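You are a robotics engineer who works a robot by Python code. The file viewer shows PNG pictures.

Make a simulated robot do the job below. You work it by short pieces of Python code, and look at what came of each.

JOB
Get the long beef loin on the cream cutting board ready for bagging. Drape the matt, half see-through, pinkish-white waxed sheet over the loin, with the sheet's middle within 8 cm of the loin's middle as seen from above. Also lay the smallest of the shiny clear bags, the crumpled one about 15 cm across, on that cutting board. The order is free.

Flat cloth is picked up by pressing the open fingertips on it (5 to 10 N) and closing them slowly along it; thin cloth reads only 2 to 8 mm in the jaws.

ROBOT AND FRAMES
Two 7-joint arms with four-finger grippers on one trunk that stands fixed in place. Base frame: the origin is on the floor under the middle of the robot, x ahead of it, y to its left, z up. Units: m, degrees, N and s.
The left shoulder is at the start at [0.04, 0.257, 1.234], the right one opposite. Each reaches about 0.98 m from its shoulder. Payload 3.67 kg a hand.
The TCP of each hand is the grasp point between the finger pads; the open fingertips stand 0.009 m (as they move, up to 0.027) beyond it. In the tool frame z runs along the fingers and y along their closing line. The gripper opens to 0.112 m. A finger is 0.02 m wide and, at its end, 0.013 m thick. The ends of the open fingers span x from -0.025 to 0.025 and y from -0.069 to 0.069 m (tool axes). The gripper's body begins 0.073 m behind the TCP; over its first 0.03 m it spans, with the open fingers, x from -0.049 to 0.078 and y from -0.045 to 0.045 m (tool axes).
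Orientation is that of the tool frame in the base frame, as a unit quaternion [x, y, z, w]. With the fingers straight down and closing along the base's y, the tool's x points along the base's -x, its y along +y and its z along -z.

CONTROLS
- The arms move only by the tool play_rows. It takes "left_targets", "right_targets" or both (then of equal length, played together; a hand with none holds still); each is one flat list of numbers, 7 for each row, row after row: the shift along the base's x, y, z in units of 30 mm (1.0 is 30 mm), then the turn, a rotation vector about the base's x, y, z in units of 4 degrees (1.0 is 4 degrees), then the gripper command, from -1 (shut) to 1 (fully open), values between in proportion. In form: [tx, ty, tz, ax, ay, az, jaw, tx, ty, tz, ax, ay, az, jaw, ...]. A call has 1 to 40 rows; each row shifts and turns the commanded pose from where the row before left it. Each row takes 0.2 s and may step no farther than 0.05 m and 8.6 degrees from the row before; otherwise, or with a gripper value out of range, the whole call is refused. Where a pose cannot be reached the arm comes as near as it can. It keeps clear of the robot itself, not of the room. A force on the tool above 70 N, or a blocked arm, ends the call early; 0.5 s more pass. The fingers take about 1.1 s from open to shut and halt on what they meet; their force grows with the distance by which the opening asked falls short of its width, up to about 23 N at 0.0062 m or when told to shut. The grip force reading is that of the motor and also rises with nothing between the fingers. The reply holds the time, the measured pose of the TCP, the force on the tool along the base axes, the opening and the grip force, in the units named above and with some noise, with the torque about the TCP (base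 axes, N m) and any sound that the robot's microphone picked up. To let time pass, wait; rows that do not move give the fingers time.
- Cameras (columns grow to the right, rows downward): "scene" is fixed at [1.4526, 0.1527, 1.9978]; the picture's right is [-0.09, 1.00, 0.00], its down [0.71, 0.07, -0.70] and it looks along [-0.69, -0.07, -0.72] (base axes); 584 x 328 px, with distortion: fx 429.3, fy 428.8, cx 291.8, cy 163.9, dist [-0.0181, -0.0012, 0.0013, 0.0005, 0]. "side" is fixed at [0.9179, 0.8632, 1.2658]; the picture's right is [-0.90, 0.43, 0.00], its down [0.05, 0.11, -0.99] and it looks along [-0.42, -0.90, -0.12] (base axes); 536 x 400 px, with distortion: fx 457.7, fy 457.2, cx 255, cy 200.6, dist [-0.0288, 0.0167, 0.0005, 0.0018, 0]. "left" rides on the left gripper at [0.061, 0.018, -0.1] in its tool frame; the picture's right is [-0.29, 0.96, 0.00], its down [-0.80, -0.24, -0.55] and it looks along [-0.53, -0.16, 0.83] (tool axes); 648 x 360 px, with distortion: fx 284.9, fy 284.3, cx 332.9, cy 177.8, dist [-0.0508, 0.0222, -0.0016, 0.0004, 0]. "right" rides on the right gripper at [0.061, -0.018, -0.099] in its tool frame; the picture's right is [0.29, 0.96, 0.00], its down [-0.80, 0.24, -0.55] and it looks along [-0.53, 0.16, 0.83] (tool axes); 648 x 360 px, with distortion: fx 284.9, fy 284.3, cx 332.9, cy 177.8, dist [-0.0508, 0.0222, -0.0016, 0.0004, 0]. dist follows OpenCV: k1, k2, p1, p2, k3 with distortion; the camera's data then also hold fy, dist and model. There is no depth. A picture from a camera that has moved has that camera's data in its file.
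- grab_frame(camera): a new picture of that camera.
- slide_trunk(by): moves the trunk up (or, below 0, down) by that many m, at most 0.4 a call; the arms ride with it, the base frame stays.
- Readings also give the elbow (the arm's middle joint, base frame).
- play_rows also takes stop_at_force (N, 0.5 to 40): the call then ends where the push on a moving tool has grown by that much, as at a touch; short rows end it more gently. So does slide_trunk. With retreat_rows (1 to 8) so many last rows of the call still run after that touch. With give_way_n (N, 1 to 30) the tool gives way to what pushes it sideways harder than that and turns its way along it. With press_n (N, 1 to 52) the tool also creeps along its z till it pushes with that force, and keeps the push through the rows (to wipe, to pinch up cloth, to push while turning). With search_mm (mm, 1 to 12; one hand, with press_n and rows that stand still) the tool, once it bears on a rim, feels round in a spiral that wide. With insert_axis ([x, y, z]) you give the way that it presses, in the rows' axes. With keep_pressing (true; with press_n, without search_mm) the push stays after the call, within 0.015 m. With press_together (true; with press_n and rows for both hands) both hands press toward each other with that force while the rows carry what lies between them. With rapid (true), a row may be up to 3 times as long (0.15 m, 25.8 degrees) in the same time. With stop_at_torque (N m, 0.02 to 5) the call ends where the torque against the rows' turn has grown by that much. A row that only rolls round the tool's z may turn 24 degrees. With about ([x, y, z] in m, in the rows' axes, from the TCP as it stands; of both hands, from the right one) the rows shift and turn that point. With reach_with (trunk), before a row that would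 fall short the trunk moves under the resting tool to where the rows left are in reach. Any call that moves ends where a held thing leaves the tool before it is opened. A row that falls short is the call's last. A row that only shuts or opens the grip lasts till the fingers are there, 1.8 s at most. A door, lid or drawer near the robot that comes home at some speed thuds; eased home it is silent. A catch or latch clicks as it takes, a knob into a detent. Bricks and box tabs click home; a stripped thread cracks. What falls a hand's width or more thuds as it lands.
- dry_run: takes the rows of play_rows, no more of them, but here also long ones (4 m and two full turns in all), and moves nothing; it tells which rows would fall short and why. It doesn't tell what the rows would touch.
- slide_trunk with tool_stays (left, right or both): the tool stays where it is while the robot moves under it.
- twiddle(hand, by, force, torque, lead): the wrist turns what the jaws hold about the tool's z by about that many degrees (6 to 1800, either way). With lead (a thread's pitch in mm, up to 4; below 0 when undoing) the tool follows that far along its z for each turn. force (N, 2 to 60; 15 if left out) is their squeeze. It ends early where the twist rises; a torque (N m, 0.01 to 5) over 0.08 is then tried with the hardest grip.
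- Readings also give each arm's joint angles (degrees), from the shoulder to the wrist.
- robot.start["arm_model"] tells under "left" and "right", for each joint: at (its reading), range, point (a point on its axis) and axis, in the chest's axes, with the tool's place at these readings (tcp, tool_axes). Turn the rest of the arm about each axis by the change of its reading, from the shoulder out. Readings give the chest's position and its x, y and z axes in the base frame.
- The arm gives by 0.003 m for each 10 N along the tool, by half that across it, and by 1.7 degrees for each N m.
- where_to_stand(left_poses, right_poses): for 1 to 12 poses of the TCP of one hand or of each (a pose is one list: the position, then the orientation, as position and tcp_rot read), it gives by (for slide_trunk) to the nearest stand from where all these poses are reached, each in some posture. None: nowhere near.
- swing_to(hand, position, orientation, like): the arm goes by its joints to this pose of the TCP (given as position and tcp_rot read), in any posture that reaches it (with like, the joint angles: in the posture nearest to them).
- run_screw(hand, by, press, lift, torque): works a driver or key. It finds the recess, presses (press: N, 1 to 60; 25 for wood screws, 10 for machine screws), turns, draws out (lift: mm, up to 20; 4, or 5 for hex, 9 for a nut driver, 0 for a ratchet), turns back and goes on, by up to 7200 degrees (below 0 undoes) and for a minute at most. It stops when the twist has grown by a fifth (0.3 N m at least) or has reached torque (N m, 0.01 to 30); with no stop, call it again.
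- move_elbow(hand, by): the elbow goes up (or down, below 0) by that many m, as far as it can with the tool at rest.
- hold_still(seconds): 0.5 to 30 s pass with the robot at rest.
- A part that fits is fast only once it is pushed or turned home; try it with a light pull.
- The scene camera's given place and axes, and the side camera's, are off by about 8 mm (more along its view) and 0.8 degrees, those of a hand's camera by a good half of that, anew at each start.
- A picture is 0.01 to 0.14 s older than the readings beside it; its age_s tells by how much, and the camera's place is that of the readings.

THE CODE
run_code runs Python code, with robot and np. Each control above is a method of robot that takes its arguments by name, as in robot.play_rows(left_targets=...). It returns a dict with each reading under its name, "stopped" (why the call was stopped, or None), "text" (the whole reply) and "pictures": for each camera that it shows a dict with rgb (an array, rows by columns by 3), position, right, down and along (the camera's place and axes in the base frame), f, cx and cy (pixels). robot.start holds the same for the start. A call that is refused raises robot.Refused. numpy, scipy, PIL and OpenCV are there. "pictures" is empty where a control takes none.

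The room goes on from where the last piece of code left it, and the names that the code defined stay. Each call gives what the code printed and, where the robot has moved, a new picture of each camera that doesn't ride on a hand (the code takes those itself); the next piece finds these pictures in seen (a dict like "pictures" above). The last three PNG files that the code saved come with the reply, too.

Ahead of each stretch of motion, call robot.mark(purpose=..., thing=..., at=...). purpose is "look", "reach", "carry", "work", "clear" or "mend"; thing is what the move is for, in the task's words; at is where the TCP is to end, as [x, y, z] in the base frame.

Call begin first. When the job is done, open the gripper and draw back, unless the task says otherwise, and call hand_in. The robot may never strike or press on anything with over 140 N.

Request:
begin()

```text
The code runs in /workdir/runs/start0.
t: 0.0
left_position: [0.4494, 0.2356, 1.2884]
left_tcp_rot: [-0.001, 1.0, 0.0, 0.001]
left_ft_force: [0.2, -0.3, -0.9]
left_torque: [0.01, -0.01, -0.06]
left_finger_gap: 0.1119
left_grasp_force: 0.0
left_joint angles: [113.2, 55.6, -76.7, 108.8, -65.3, 115.2, -119.6]
left_elbow: [0.2434, 0.5285, 1.3287]
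right_position: [0.4022, -0.1497, 1.3159]
right_tcp_rot: [0.0, 1.0, 0.0, -0.001]
right_ft_force: [0.1, -0.1, 0.0]
right_torque: [-0.03, 0.0, 0.04]
right_finger_gap: 0.1121
right_grasp_force: 0.0
right_joint angles: [114.1, 45.4, -71.6, 110.8, -59.0, 115.2, -104.7]
right_elbow: [0.2825, -0.4844, 1.3529]
trunk travel left (down, up): [-0.355, 0.158]
chest position: [0.0058, 0.0006, 1.2332]
chest axes: [[1.0, 0.0004, -0.0041], [-0.0004, 1.0, -0.0003], [0.0041, 0.0003, 1.0]]
at 0 s; pictures: scene, side
```

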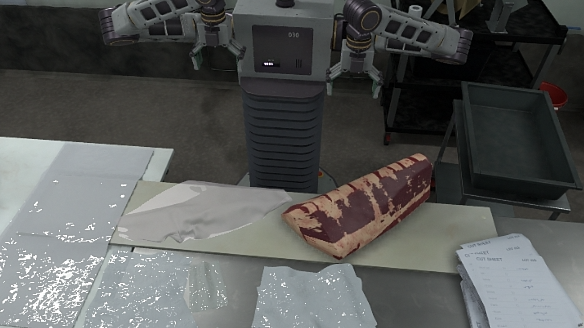

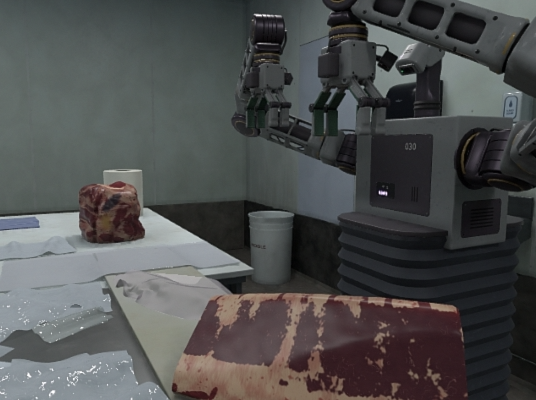

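```python
from PIL import Image
import cv2
print(robot.start.keys())
P0=robot.start['pictures']
for k,v in P0.items(): print(k,{a:b for a,b in v.items() if a!='rgb'})
def save(im,name,s=1,box=None):
    im=np.asarray(im)
    if box: im=im[box[1]:box[3],box[0]:box[2]]
    im=cv2.resize(im,None,fx=s,fy=s,interpolation=cv2.INTER_CUBIC)
    Image.fromarray(im).save(name)
save(P0['scene']['rgb'],'scene.png',3)
L0=robot.grab_frame(camera='left'); R0=robot.grab_frame(camera='right')
print(L0.keys(), L0['text'])
L0=L0['pictures']['left'];R0=R0['pictures']['right']
save(L0['rgb'],'l.png',2);save(R0['rgb'],'r.png',2)
print({a:b for a,b in L0.items() if a!='rgb'})
print(robot.start['arm_model'])
```

```text
dict_keys(['stopped', 'text', 't', 'left_position', 'left_tcp_rot', 'left_ft_force', 'left_torque', 'left_finger_gap', 'left_grasp_force', 'left_joint angles', 'left_elbow', 'right_position', 'right_tcp_rot', 'right_ft_force', 'right_torque', 'right_finger_gap', 'right_grasp_force', 'right_joint angles', 'right_elbow', 'trunk travel left (down, up)', 'chest position', 'chest axes', 'pictures', 'arm_model'])
scene {'position': array([1.4526, 0.1527, 1.9978]), 'right': array([-0.0944,  0.9955,  0.    ]), 'down': array([ 0.7129,  0.0676, -0.698 ]), 'along': array([-0.6948, -0.0659, -0.7161]), 'f': 429.3, 'cx': 291.8, 'cy': 163.9, 'fy': 428.8, 'dist': array([-0.0181, -0.0012,  0.0013,  0.0005,  0.    ]), 'model': 'radial', 'age_s': 0.031}
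right {'position': array([ 0.3415, -0.1669,  1.4147]), 'right': array([-0.2902,  0.957 ,  0.0011]), 'down': array([0.7968, 0.241 , 0.554 ]), 'along': array([ 0.5299,  0.1617, -0.8325]), 'f': 284.9, 'cx': 332.9, 'cy': 177.8, 'fy': 284.3, 'dist': array([-0.0508,  0.0222, -0.0016,  0.0004,  0.    ]), 'model': 'radial', 'age_s': 0.039}
left {'position': array([0.3897, 0.2535, 1.3874]), 'right': array([ 2.865e-01,  9.581e-01, -8.000e-04]), 'down': array([ 0.7981, -0.2382,  0.5535]), 'along': array([ 0.5301, -0.1592, -0.8328]), 'f': 284.9, 'cx': 332.9, 'cy': 177.8, 'fy': 284.3, 'dist': array([-0.0508,  0.0222, -0.0016,  0.0004,  0.    ]), 'model': 'radial', 'age_s': 0.023}
side {'position': array([0.9179, 0.8632, 1.2658]), 'right': array([-0.9036,  0.4283,  0.    ]), 'down': array([ 0.0533,  0.1124, -0.9922]), 'along': array([-0.425 , -0.8966, -0.1244]), 'f': 457.7, 'cx': 255.0, 'cy': 200.6, 'fy': 457.2, 'dist': array([-0.0288,  0.0167,  0.0005,  0.0018,  0.    ]), 'model': 'radial', 'age_s': 0.035}
dict_keys(['stopped', 'text', 'taken', 'pictures']) taken
{'position': array([0.3897, 0.2535, 1.3874]), 'right': array([ 2.865e-01,  9.581e-01, -8.000e-04]), 'down': array([ 0.7981, -0.2382,  0.5535]), 'along': array([ 0.5301, -0.1592, -0.8328]), 'f': 284.9, 'cx': 332.9, 'cy': 177.8, 'fy': 284.3, 'dist': array([-0.0508,  0.0222, -0.0016,  0.0004,  0.    ]), 'model': 'radial', 'age_s': 0.023}
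{'left': {'at': [113.21, 55.63, -76.74, 108.76, -65.29, 115.22, -119.64], 'range': [[-66.0, 170.0], [-23.0, 147.0], [-147.0, 147.0], [2.0, 144.0], [-164.0, 164.0], [-115.0, 115.0], [-172.0, 172.0]], 'point': [[0.035, 0.1807, 0.0011], [0.035, 0.2561, 0.0012], [0.0896, 0.3431, 0.0249], [0.2379, 0.5284, 0.0973], [0.3173, 0.4475, 0.1646], [0.4382, 0.234, 0.2813], [0.4387, 0.234, 0.2263]], 'axis': [[0.0, -1.0, -0.0003], [-0.3979, -0.0003, 0.9174], [-0.5179, -0.8254, -0.2249], [0.561, -0.1292, -0.8177], [-0.445, 0.7858, -0.4295], [0.8686, 0.4954, 0.0065], [-0.0075, 0.0001, 1.0]], 'slides': [False, False, False, False, False, False, False], 'tcp': [0.4399, 0.234, 0.0598], 'tool_axes': [[-1.0, -0.0009, -0.0075], [-0.0009, 1.0, -0.0001], [0.0075, -0.0001, -1.0]]}, 'right': {'at': [114.1, 45.42, -71.57, 110.83, -59.0, 115.16, -104.7], 'range': [[-66.0, 170.0], [-23.0, 147.0], [-147.0, 147.0], [2.0, 144.0], [-164.0, 164.0], [-115.0, 115.0], [-172.0, 172.0]], 'point': [[0.035, -0.1815, 0.001], [0.035, -0.257, 0.001], [0.1024, -0.3321, 0.0314], [0.2755, -0.4858, 0.1209], [0.3293, -0.3877, 0.1907], [0.3908, -0.1499, 0.3067], [0.3912, -0.1499, 0.2517]], 'axis': [[0.0, -1.0, -0.0003], [0.4121, 0.0003, -0.9112], [0.6396, -0.7123, 0.289], [-0.5961, -0.2222, 0.7716], [0.2263, 0.8755, 0.4269], [-0.9673, 0.2534, -0.0069], [0.0072, 0.0002, -1.0]], 'slides': [False, False, False, False, False, False, False], 'tcp': [0.3924, -0.1498, 0.0852], 'tool_axes': [[-1.0, -0.0004, -0.0072], [-0.0004, 1.0, 0.0002], [0.0072, 0.0002, -1.0]]}}
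at 0 s; pictures: scene.png, l.png, r.png
```

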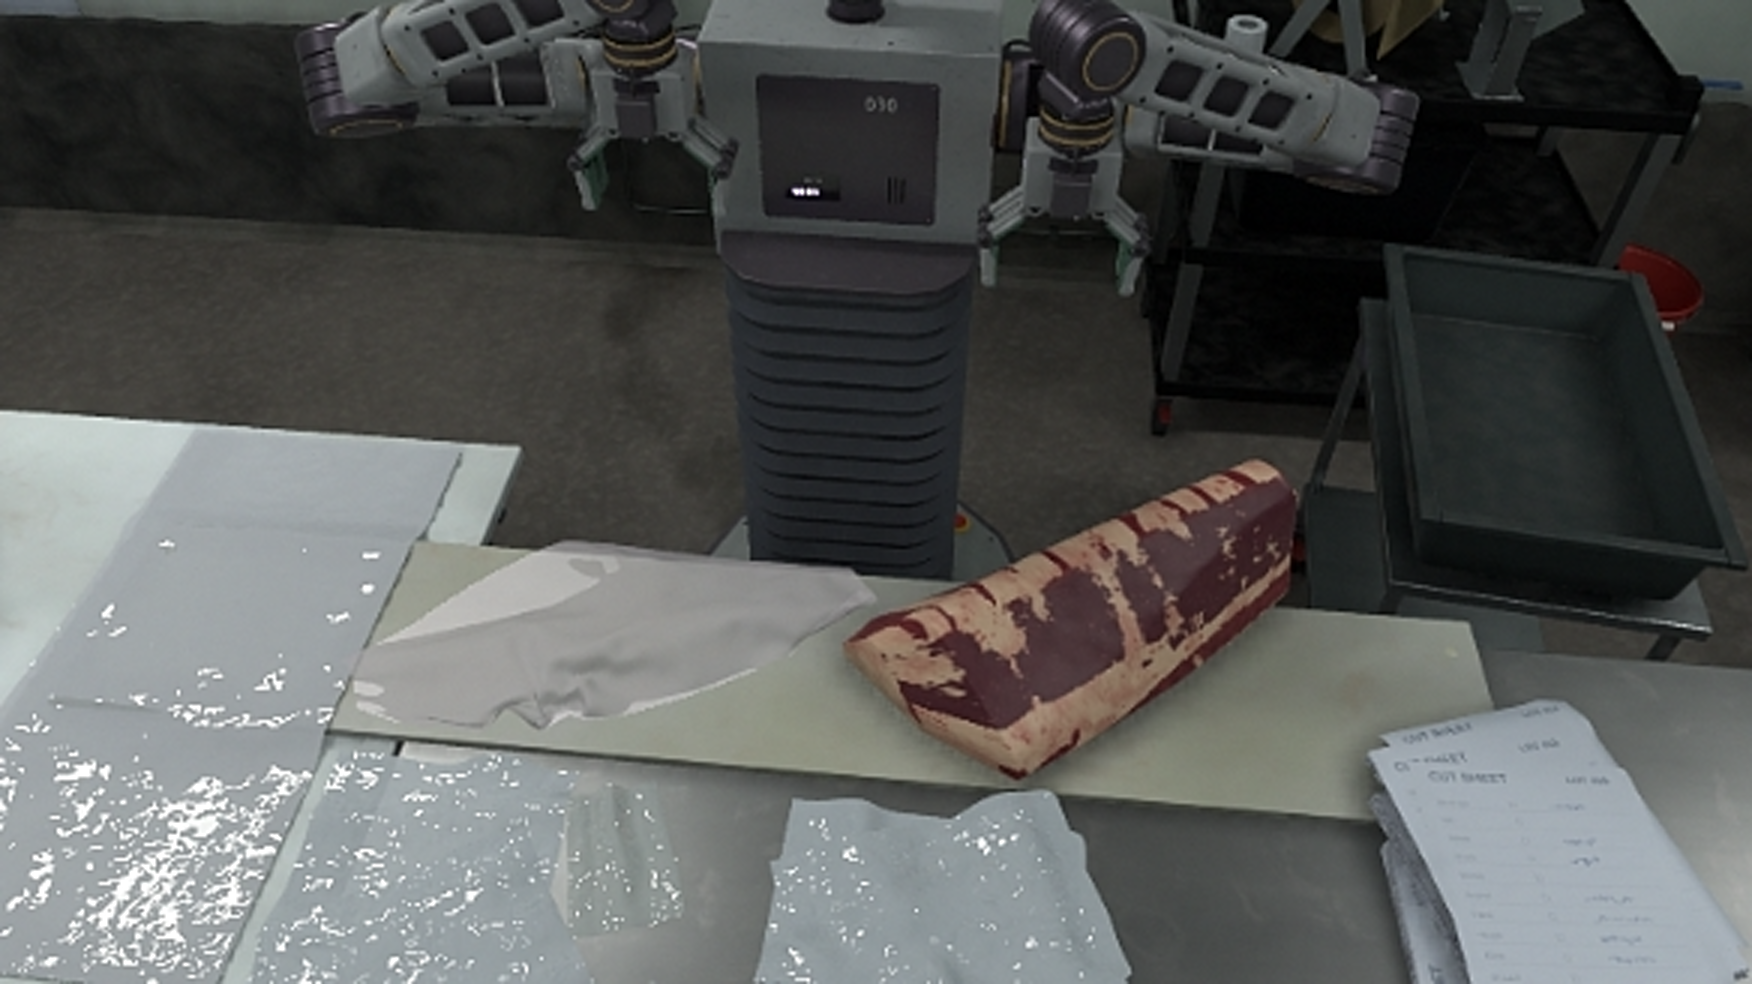

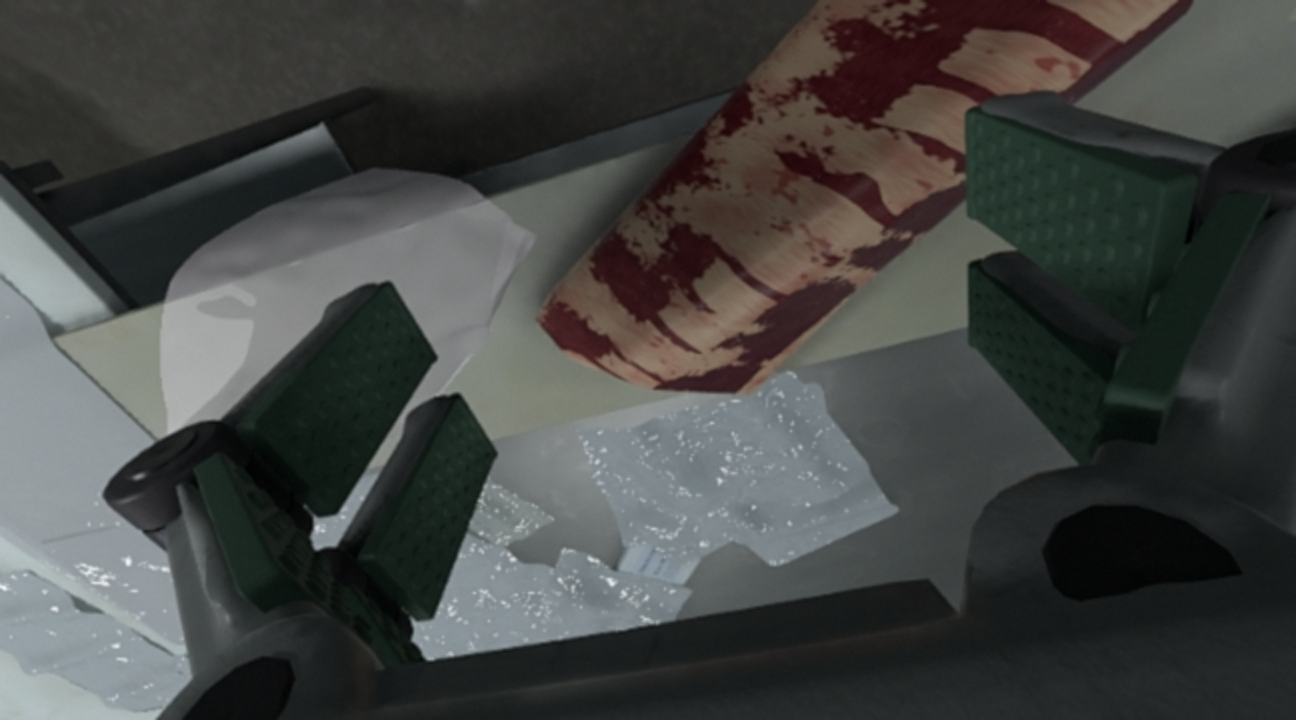

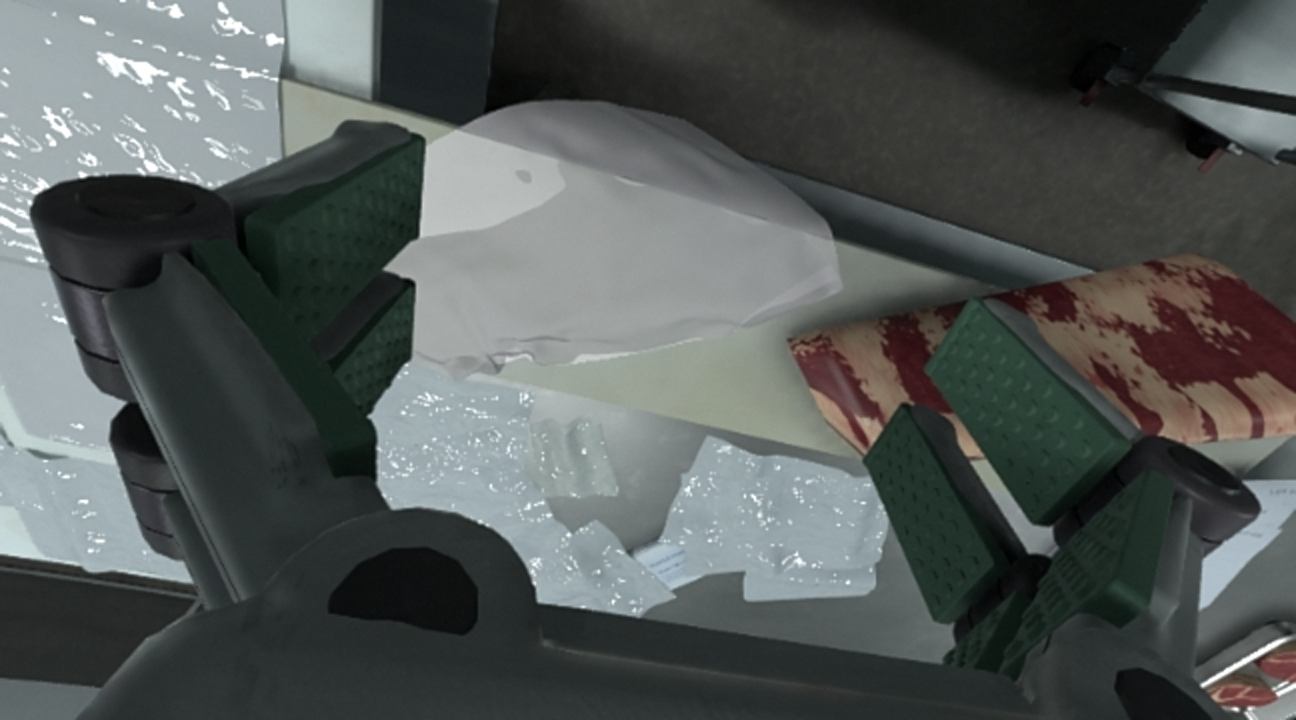

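```python
S0=P0['scene'];D0=P0['side']
def Kof(c): return np.array([[c['f'],0,c['cx']],[0,c['fy'],c['cy']],[0,0,1]])
def Rof(c): return np.array([c['right'],c['down'],c['along']])
def ray(c,uv):
    p=cv2.undistortPoints(np.array([[uv]],float),Kof(c),np.array(c['dist']))[0,0]
    d=Rof(c).T@np.array([p[0],p[1],1]); return np.array(c['position']),d/np.linalg.norm(d)
def onz(c,uv,z):
    o,d=ray(c,uv); return o+d*(z-o[2])/d[2]
def proj(c,P):
    P=np.atleast_2d(P).astype(float); X=(P-c['position'])@Rof(c).T
    return cv2.projectPoints(X,np.zeros(3),np.zeros(3),Kof(c),np.array(c['dist']))[0][:,0]
def tri(*obs):
    A=np.zeros((3,3));b=np.zeros(3)
    for c,uv in obs:
        o,d=ray(c,uv);M=np.eye(3)-np.outer(d,d);A+=M;b+=M@o
    X=np.linalg.solve(A,b)
    return X.round(4),[np.round(proj(c,X)[0]-uv,1).tolist() for c,uv in obs]
def up(u,v,s): return ((u+.5)/s-.5,(v+.5)/s-.5)
print('board corner near right',tri((S0,up(414,542,3)),(L0,up(53,338,2)),(R0,up(281,78,2))))
print('sheet tip',tri((S0,up(876,598,3)),(L0,up(536,237,2)),(R0,up(842,288,2))))
print('loin corner',tri((S0,up(846,643,3)),(L0,up(540,319,2)),(R0,up(789,341,2))))
print('bag corner',tri((S0,up(683,916,3)),(L0,up(554,520,2)),(R0,up(618,494,2))))
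print('midbag corner',tri((S0,up(793,799,3)),(L0,up(580,432,2)),(R0,up(708,436,2))))
save(S0['rgb'],'a.png',6,(90,165,330,328))
save(R0['rgb'],'b.png',5,(170,30,450,320))
save(D0['rgb'],'c.png',3,(0,200,536,400))
```

```text
board corner near right (array([ 0.5022, -0.4741,  0.8798]), [[1.9, 0.9], [-0.3, 0.3], [-4.5, -1.0]])
sheet tip (array([0.5429, 0.0763, 0.8937]), [[3.1, 0.0], [-3.2, 0.4], [-2.8, 0.1]])
loin corner (array([0.6165, 0.0492, 0.9022]), [[2.6, 0.4], [-3.3, -1.3], [-2.1, 1.6]])
bag corner (array([ 0.9237, -0.0667,  0.8766]), [[3.5, 0.1], [-1.0, -0.3], [-2.9, 0.6]])
midbag corner (array([0.7909, 0.0186, 0.8724]), [[3.9, 0.4], [-2.7, 0.1], [-2.5, 0.4]])
at 0 s; pictures: a.png, b.png, c.png
```

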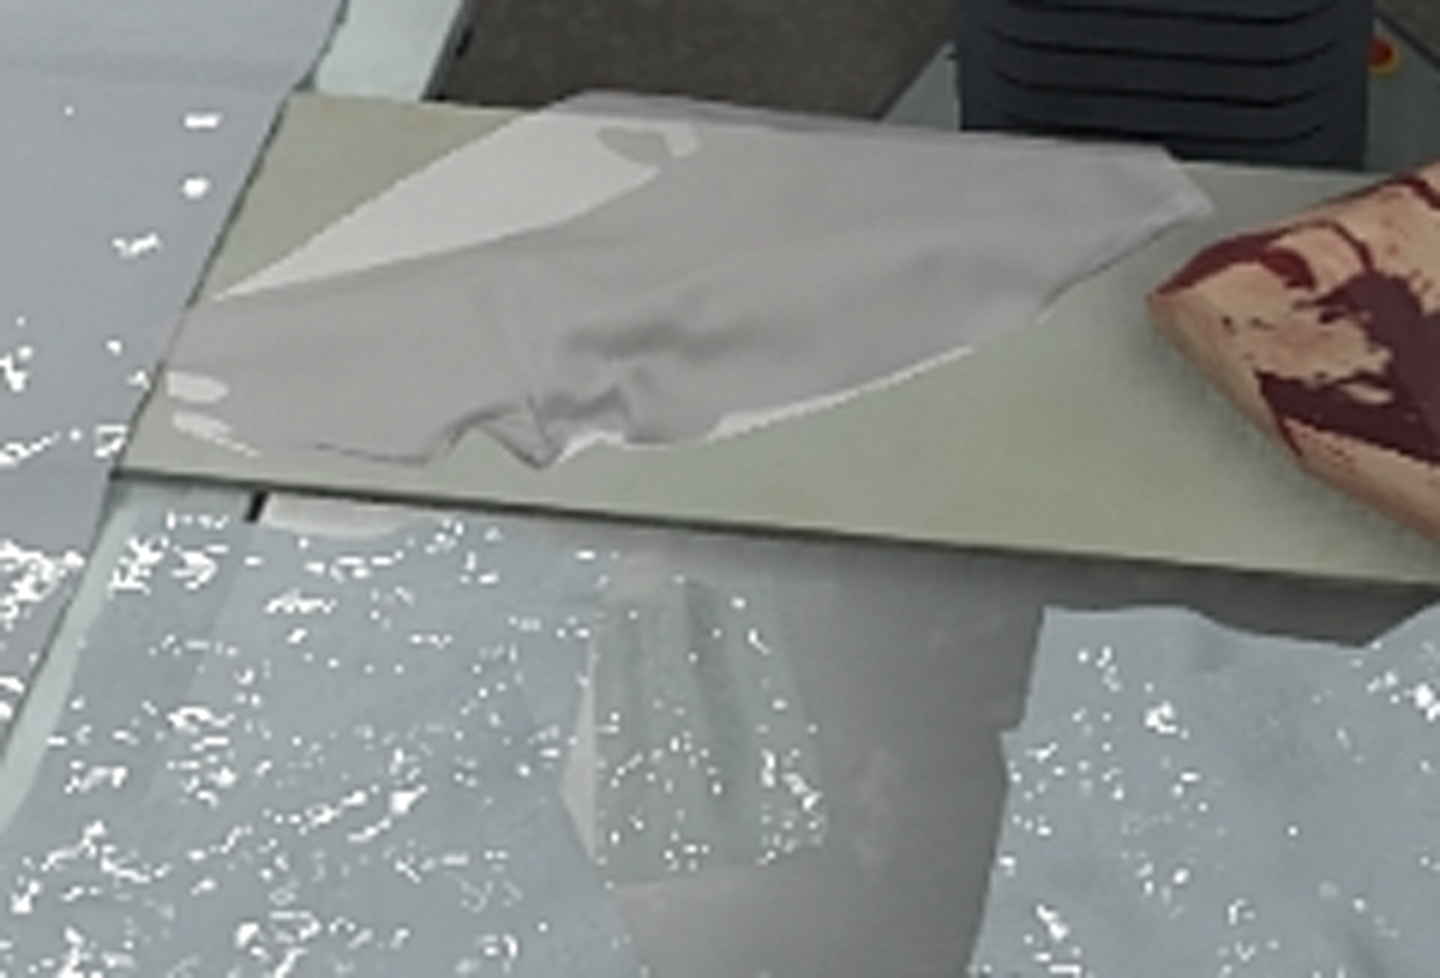

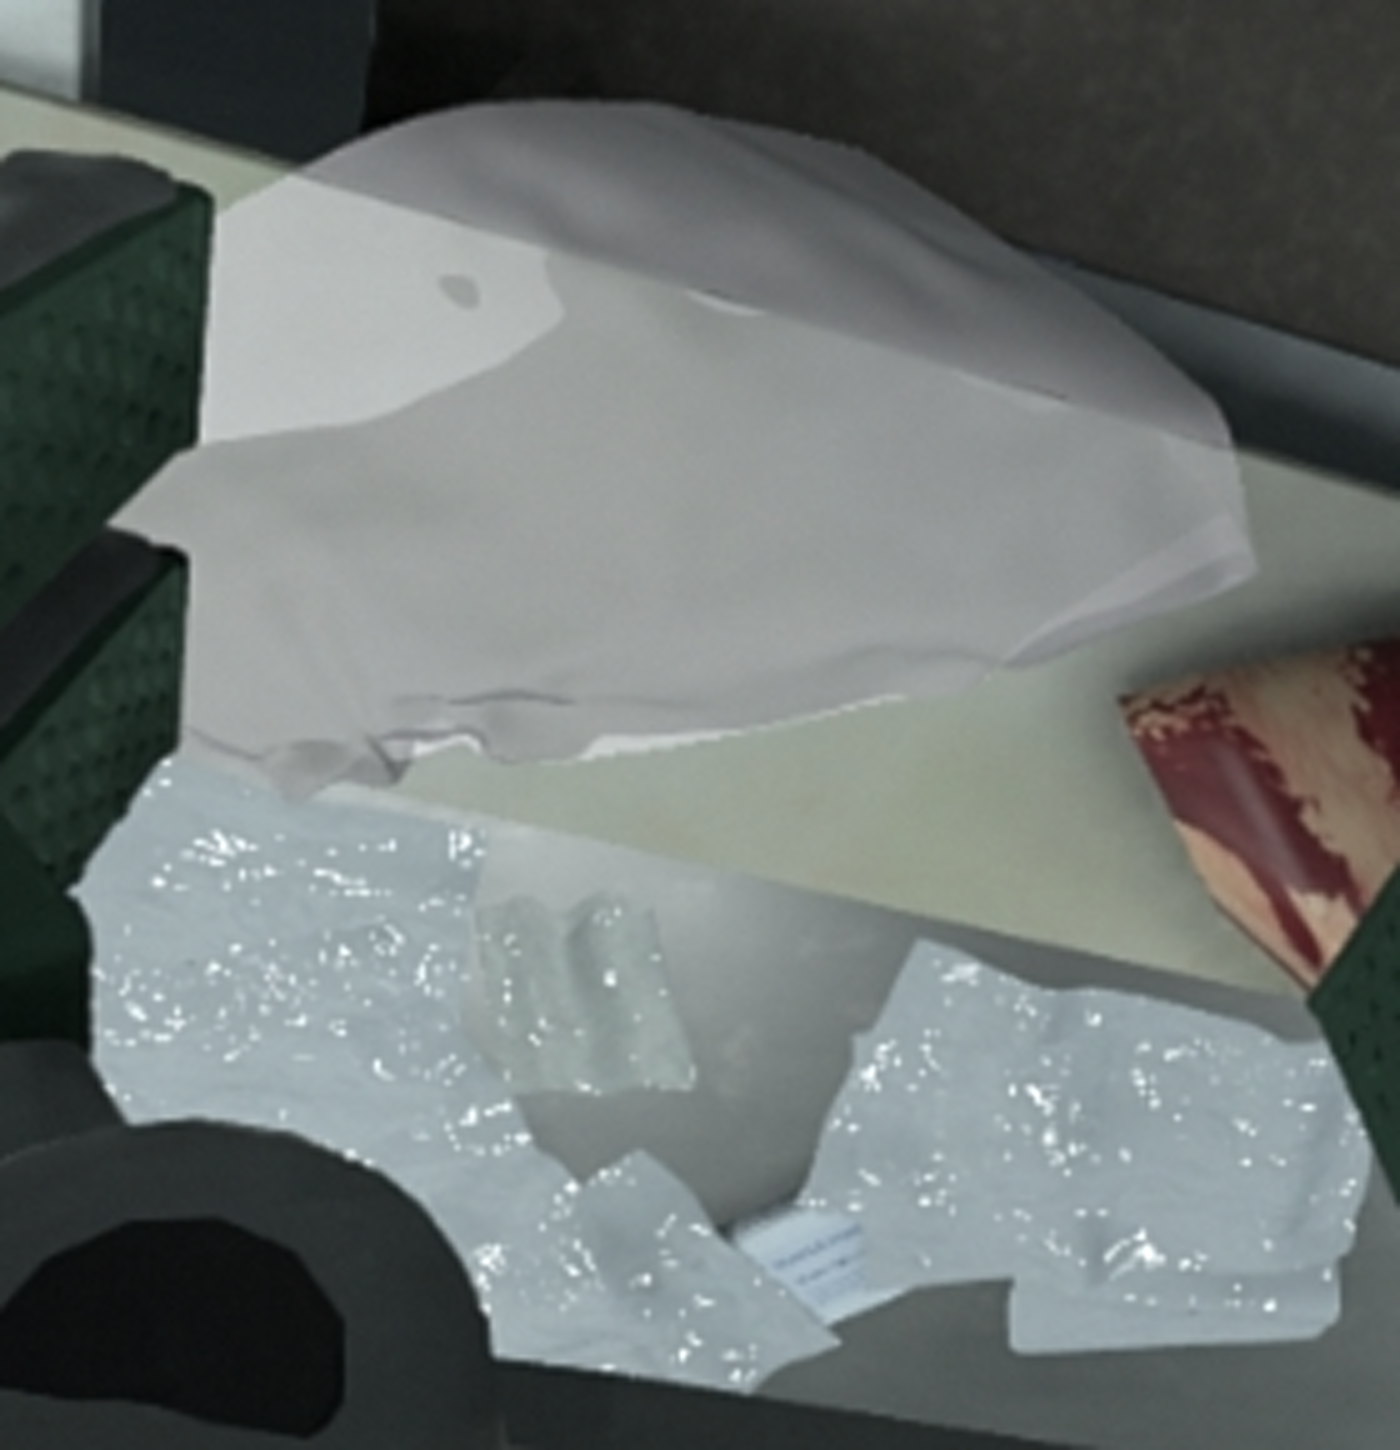

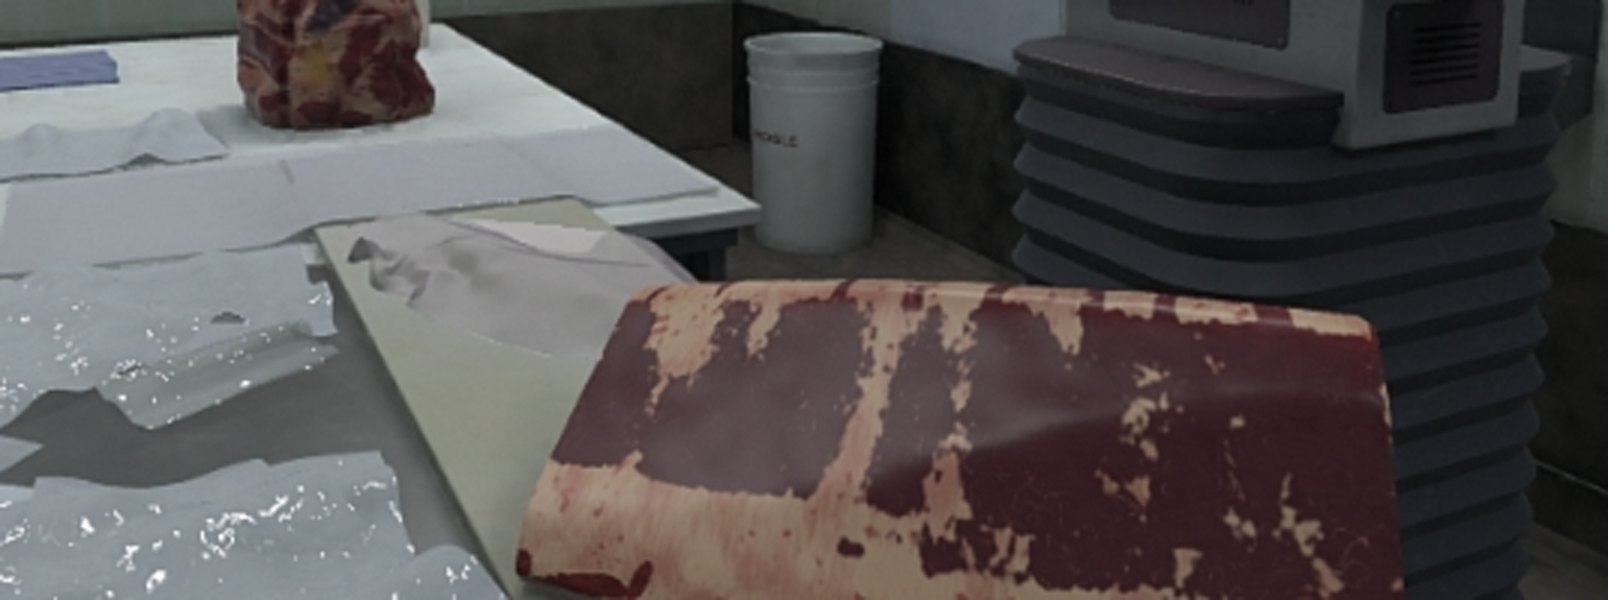

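```python
from scipy.optimize import least_squares
from scipy.spatial.transform import Rotation as Rot
def dd(u,v): 
    a=up(u,v,3); return (a[0],a[1]+200)
def bb(u,v):
    a=up(u,v,5); return (a[0]+170,a[1]+30)
def aa(u,v):
    a=up(u,v,6); return (a[0]+90,a[1]+165)
obs=[
 {'S':aa(288,94),'L':up(53,338,2),'R':up(281,78,2),'D':dd(575,197)},
 {'S':aa(112,471),'D':dd(314,229)},
 {'S':aa(1213,207),'L':up(536,237,2),'R':bb(1256,570)},
 {'S':aa(1149,297),'L':up(540,319,2),'R':bb(1118,699)},
 {'S':aa(826,843),'L':up(554,520,2),'R':bb(696,1088),'D':dd(150,429)},
 {'S':aa(1045,607),'L':up(580,432,2),'R':bb(921,939),'D':dd(381,452)},
 {'S':up(521,447,3),'D':dd(760,208)},
 {'L':up(691,591,2),'R':bb(842,1341),'D':dd(43,445)},
 {'L':up(775,566,2),'R':bb(1013,1352)},
 {'L':up(898,511,2),'R':bb(1335,1332)},
 {'L':up(562,548,2),'R':bb(641,1149)},
]
cams={'S':S0,'D':D0,'L':L0,'R':R0}
def adj(c,p):
    c=dict(c);R=Rot.from_rotvec(p[3:]).as_matrix()
    c['position']=np.array(c['position'])+p[:3]
    for k in('right','down','along'): c[k]=R@np.array(c[k])
    return c
X0=np.array([tri(*[(cams[k],v) for k,v in o.items()])[0] for o in obs])
keys='SDLR'
def res(x):
    cs={k:adj(cams[k],x[6*i:6*i+6]) for i,k in enumerate(keys)}
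    X=x[24:].reshape(-1,3);r=[]
    for o,p in zip(obs,X):
        for k,v in o.items(): r+=list((proj(cs[k],p)[0]-v)/0.7)
    for i,k in enumerate(keys):
        s=1 if k in'SD' else .55
        r+=list(x[6*i:6*i+3]/(.006*s))+list(x[6*i+3:6*i+6]/(np.radians(.55)*s))
    return np.array(r)
sol=least_squares(res,np.r_[np.zeros(24),X0.ravel()],loss='soft_l1')
print(sol.x[:24].reshape(4,6).round(4));print(sol.x[24:].reshape(-1,3).round(3));print(np.abs(res(sol.x)).round(1))
cor={k:sol.x[6*i:6*i+6] for i,k in enumerate(keys)}
S,D,Lc,Rc=[adj(cams[k],cor[k]) for k in keys]
def ortho(c,z,xr=(0.3,1.1),yr=(-0.6,0.8),s=1000,name=None,pts=None):
    xs=np.arange(xr[0],xr[1],1/s);ys=np.arange(yr[0],yr[1],1/s)
    X,Y=np.meshgrid(xs,ys,indexing='ij');P=np.stack([X,Y,np.full_like(X,z)],-1).reshape(-1,3)
    Q=(P-c['position'])@Rof(c).T; bad=(Q[:,2]<0.01)|(np.hypot(Q[:,0],Q[:,1])>1.6*Q[:,2])
    uv=proj(c,P).astype(np.float32);uv[bad]=-10;uv=uv.reshape(len(xs),len(ys),2)
    im=cv2.remap(np.ascontiguousarray(c['rgb']),uv[...,0],uv[...,1],cv2.INTER_CUBIC)
    ov=im.copy()
    st=0.1 if s<2000 else 0.05
    for x in np.arange(np.ceil(xr[0]/st-1e-6)*st,xr[1],st):
        v=int(round((x-xr[0])*s));cv2.line(ov,(0,v),(im.shape[1],v),(255,255,0),1);cv2.putText(ov,'%.2f'%x,(2,v+14),0,.5,(255,0,0),2)
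    for y in np.arange(np.ceil(yr[0]/st-1e-6)*st,yr[1],st):
        u=int(round((y-yr[0])*s));cv2.line(ov,(u,0),(u,im.shape[0]),(255,255,0),1);cv2.putText(ov,'%.2f'%y,(u+2,30),0,.5,(255,0,0),2)
    im=cv2.addWeighted(im,.55,ov,.45,0)
    if pts is not None:
        for p in pts: cv2.circle(im,(int((p[1]-yr[0])*s),int((p[0]-xr[0])*s)),4,(0,0,255),-1)
    if name: Image.fromarray(im).save(name)
    return im
ortho(S,.89,name='a.png');ortho(Rc,.89,name='b.png');ortho(Lc,.89,name='c.png');
```

```text
[[-0.0041  0.0022 -0.0013  0.0067  0.0028 -0.0043]
 [ 0.008   0.009   0.0087  0.0042 -0.002  -0.0096]
 [-0.0014 -0.0041 -0.004  -0.0042  0.0016  0.0025]
 [ 0.0009  0.0004  0.0016  0.0001  0.001  -0.0011]]
[[ 0.499 -0.461  0.891]
 [ 0.76  -0.463  0.89 ]
 [ 0.54   0.08   0.899]
 [ 0.614  0.051  0.905]
 [ 0.918 -0.064  0.882]
 [ 0.785  0.022  0.877]
 [ 0.32  -0.389  0.876]
 [ 0.978  0.103  0.96 ]
 [ 1.104  0.197  0.875]
 [ 1.004  0.369  0.897]
 [ 0.975 -0.078  0.88 ]]
[ 0.1  0.4  0.3  0.   0.1  0.1  0.1  0.   0.   0.   0.   0.   0.1  0.3
  0.3  0.1  0.1  0.2  0.6  1.2  0.8  1.2  0.7  2.8  0.   0.8  0.8  1.2
  2.   0.2  0.6  1.1  1.3  0.1  0.7  0.7  0.5  0.3  0.6  0.5  0.1  0.4
  0.3  0.2  0.4  8.9 31.7  2.6  7.2  3.5  0.1  0.5  0.1  0.6  0.1  0.6
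  0.1  0.8  0.1  0.3  0.1  0.3  0.7  0.4  0.2  0.7  0.3  0.4  1.3  1.5
  1.5  0.4  0.2  1.   0.4  1.3  1.2  0.8  0.3  0.5  0.3  0.1  0.5  0.
  0.2  0.2]
at 0 s; pictures: a.png, b.png, c.png
```

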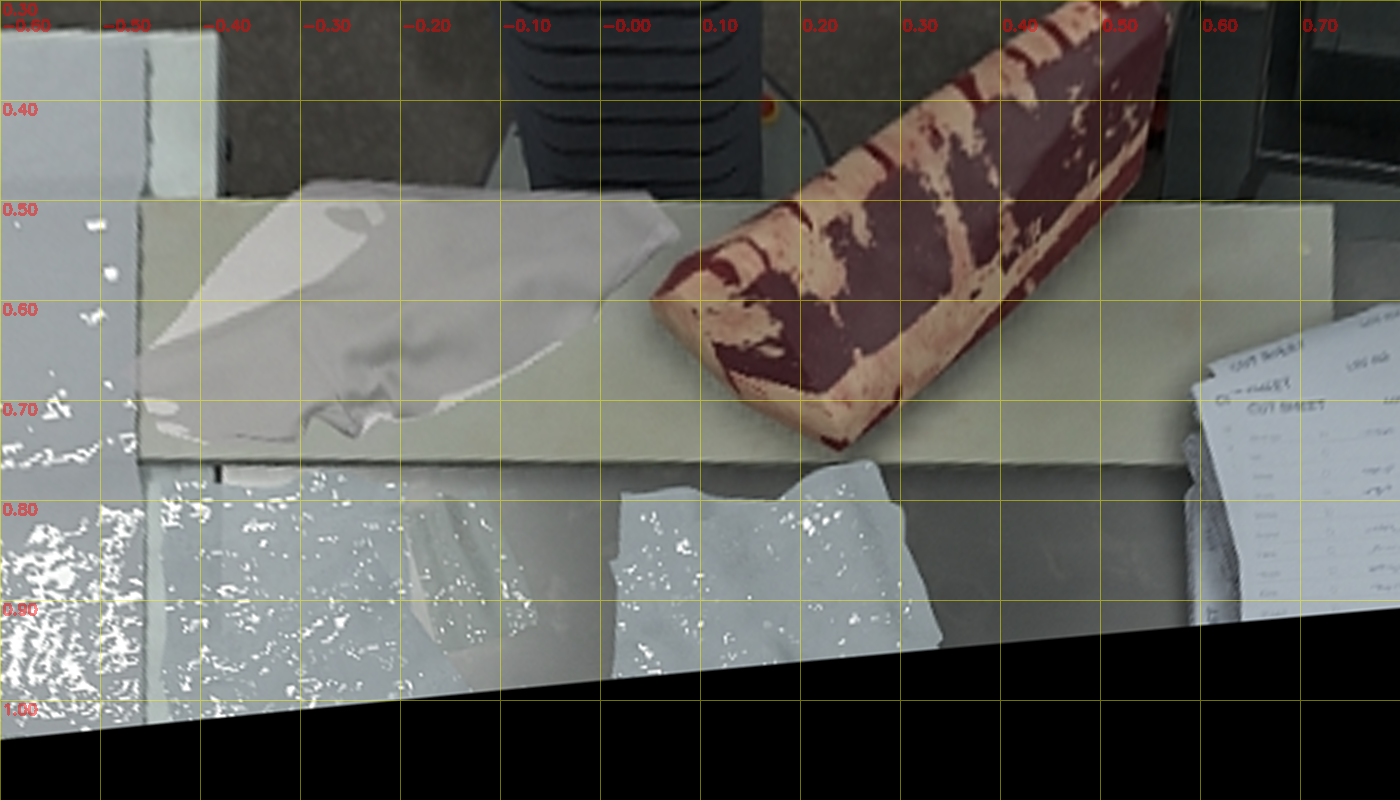

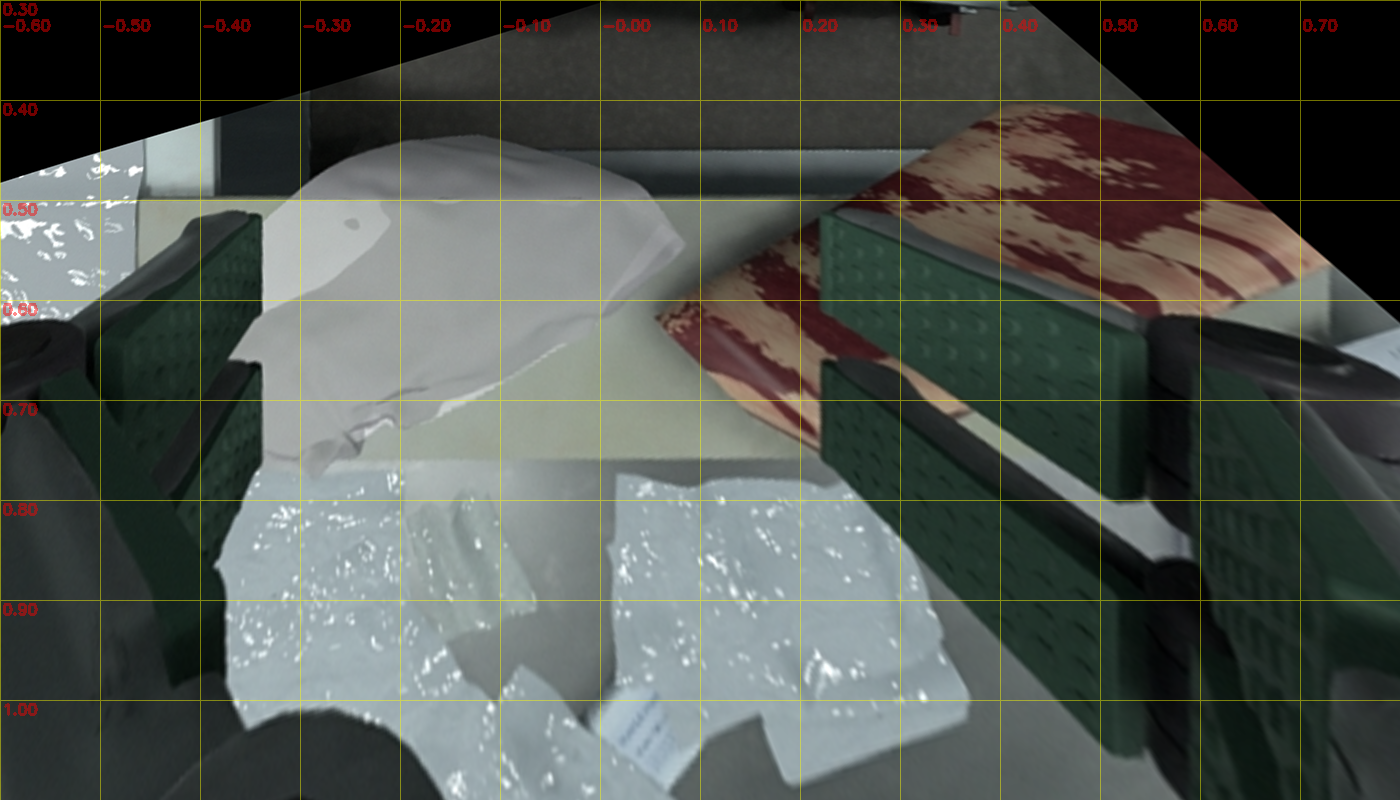

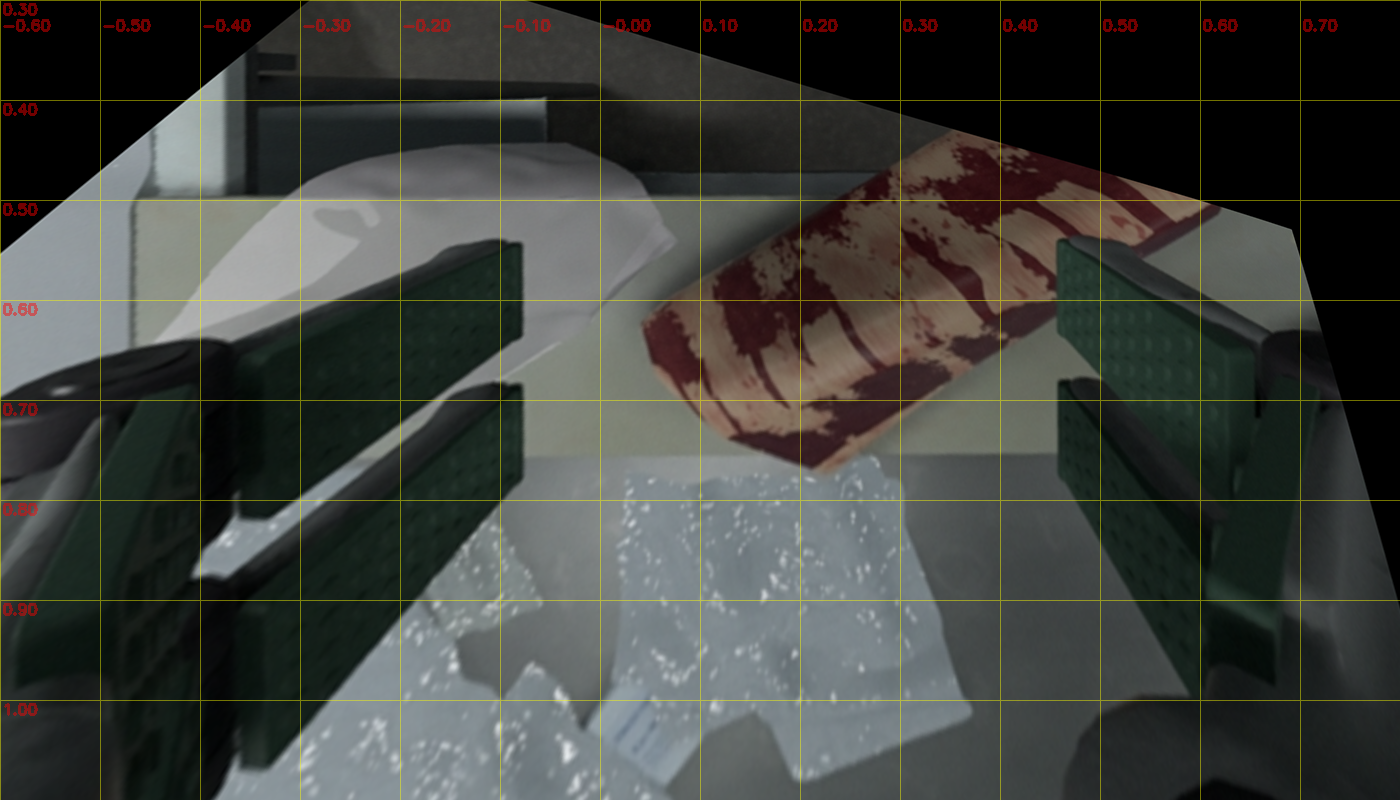

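```python
obs[7].pop('D')
X0=np.array([tri(*[(cams[k],v) for k,v in o.items()])[0] for o in obs])
sol=least_squares(res,np.r_[np.zeros(24),X0.ravel()],loss='soft_l1')
print(sol.x[:24].reshape(4,6).round(4));print(sol.x[24:].reshape(-1,3).round(3))
cor={k:sol.x[6*i:6*i+6] for i,k in enumerate(keys)}
S,D,Lc,Rc=[adj(cams[k],cor[k]) for k in keys]
save(S0['rgb'],'a.png',8,(270,140,445,270))
save(L0['rgb'],'b.png',4,(255,0,610,210))
save(R0['rgb'],'c.png',5,(385,115,648,250))
```

```text
[[-0.0037  0.004  -0.0008  0.0076  0.0018 -0.0024]
 [ 0.0062  0.0042  0.0006  0.0016  0.0006 -0.0071]
 [-0.0014 -0.0031 -0.002  -0.0013  0.0005  0.0025]
 [ 0.001   0.0002  0.0021  0.002  -0.     -0.0031]]
[[ 0.5   -0.462  0.888]
 [ 0.762 -0.463  0.887]
 [ 0.541  0.081  0.898]
 [ 0.616  0.052  0.904]
 [ 0.919 -0.062  0.881]
 [ 0.787  0.023  0.876]
 [ 0.323 -0.388  0.875]
 [ 1.095  0.077  0.9  ]
 [ 1.111  0.199  0.873]
 [ 1.011  0.373  0.895]
 [ 0.979 -0.077  0.878]]
at 0 s; pictures: a.png, b.png, c.png
```

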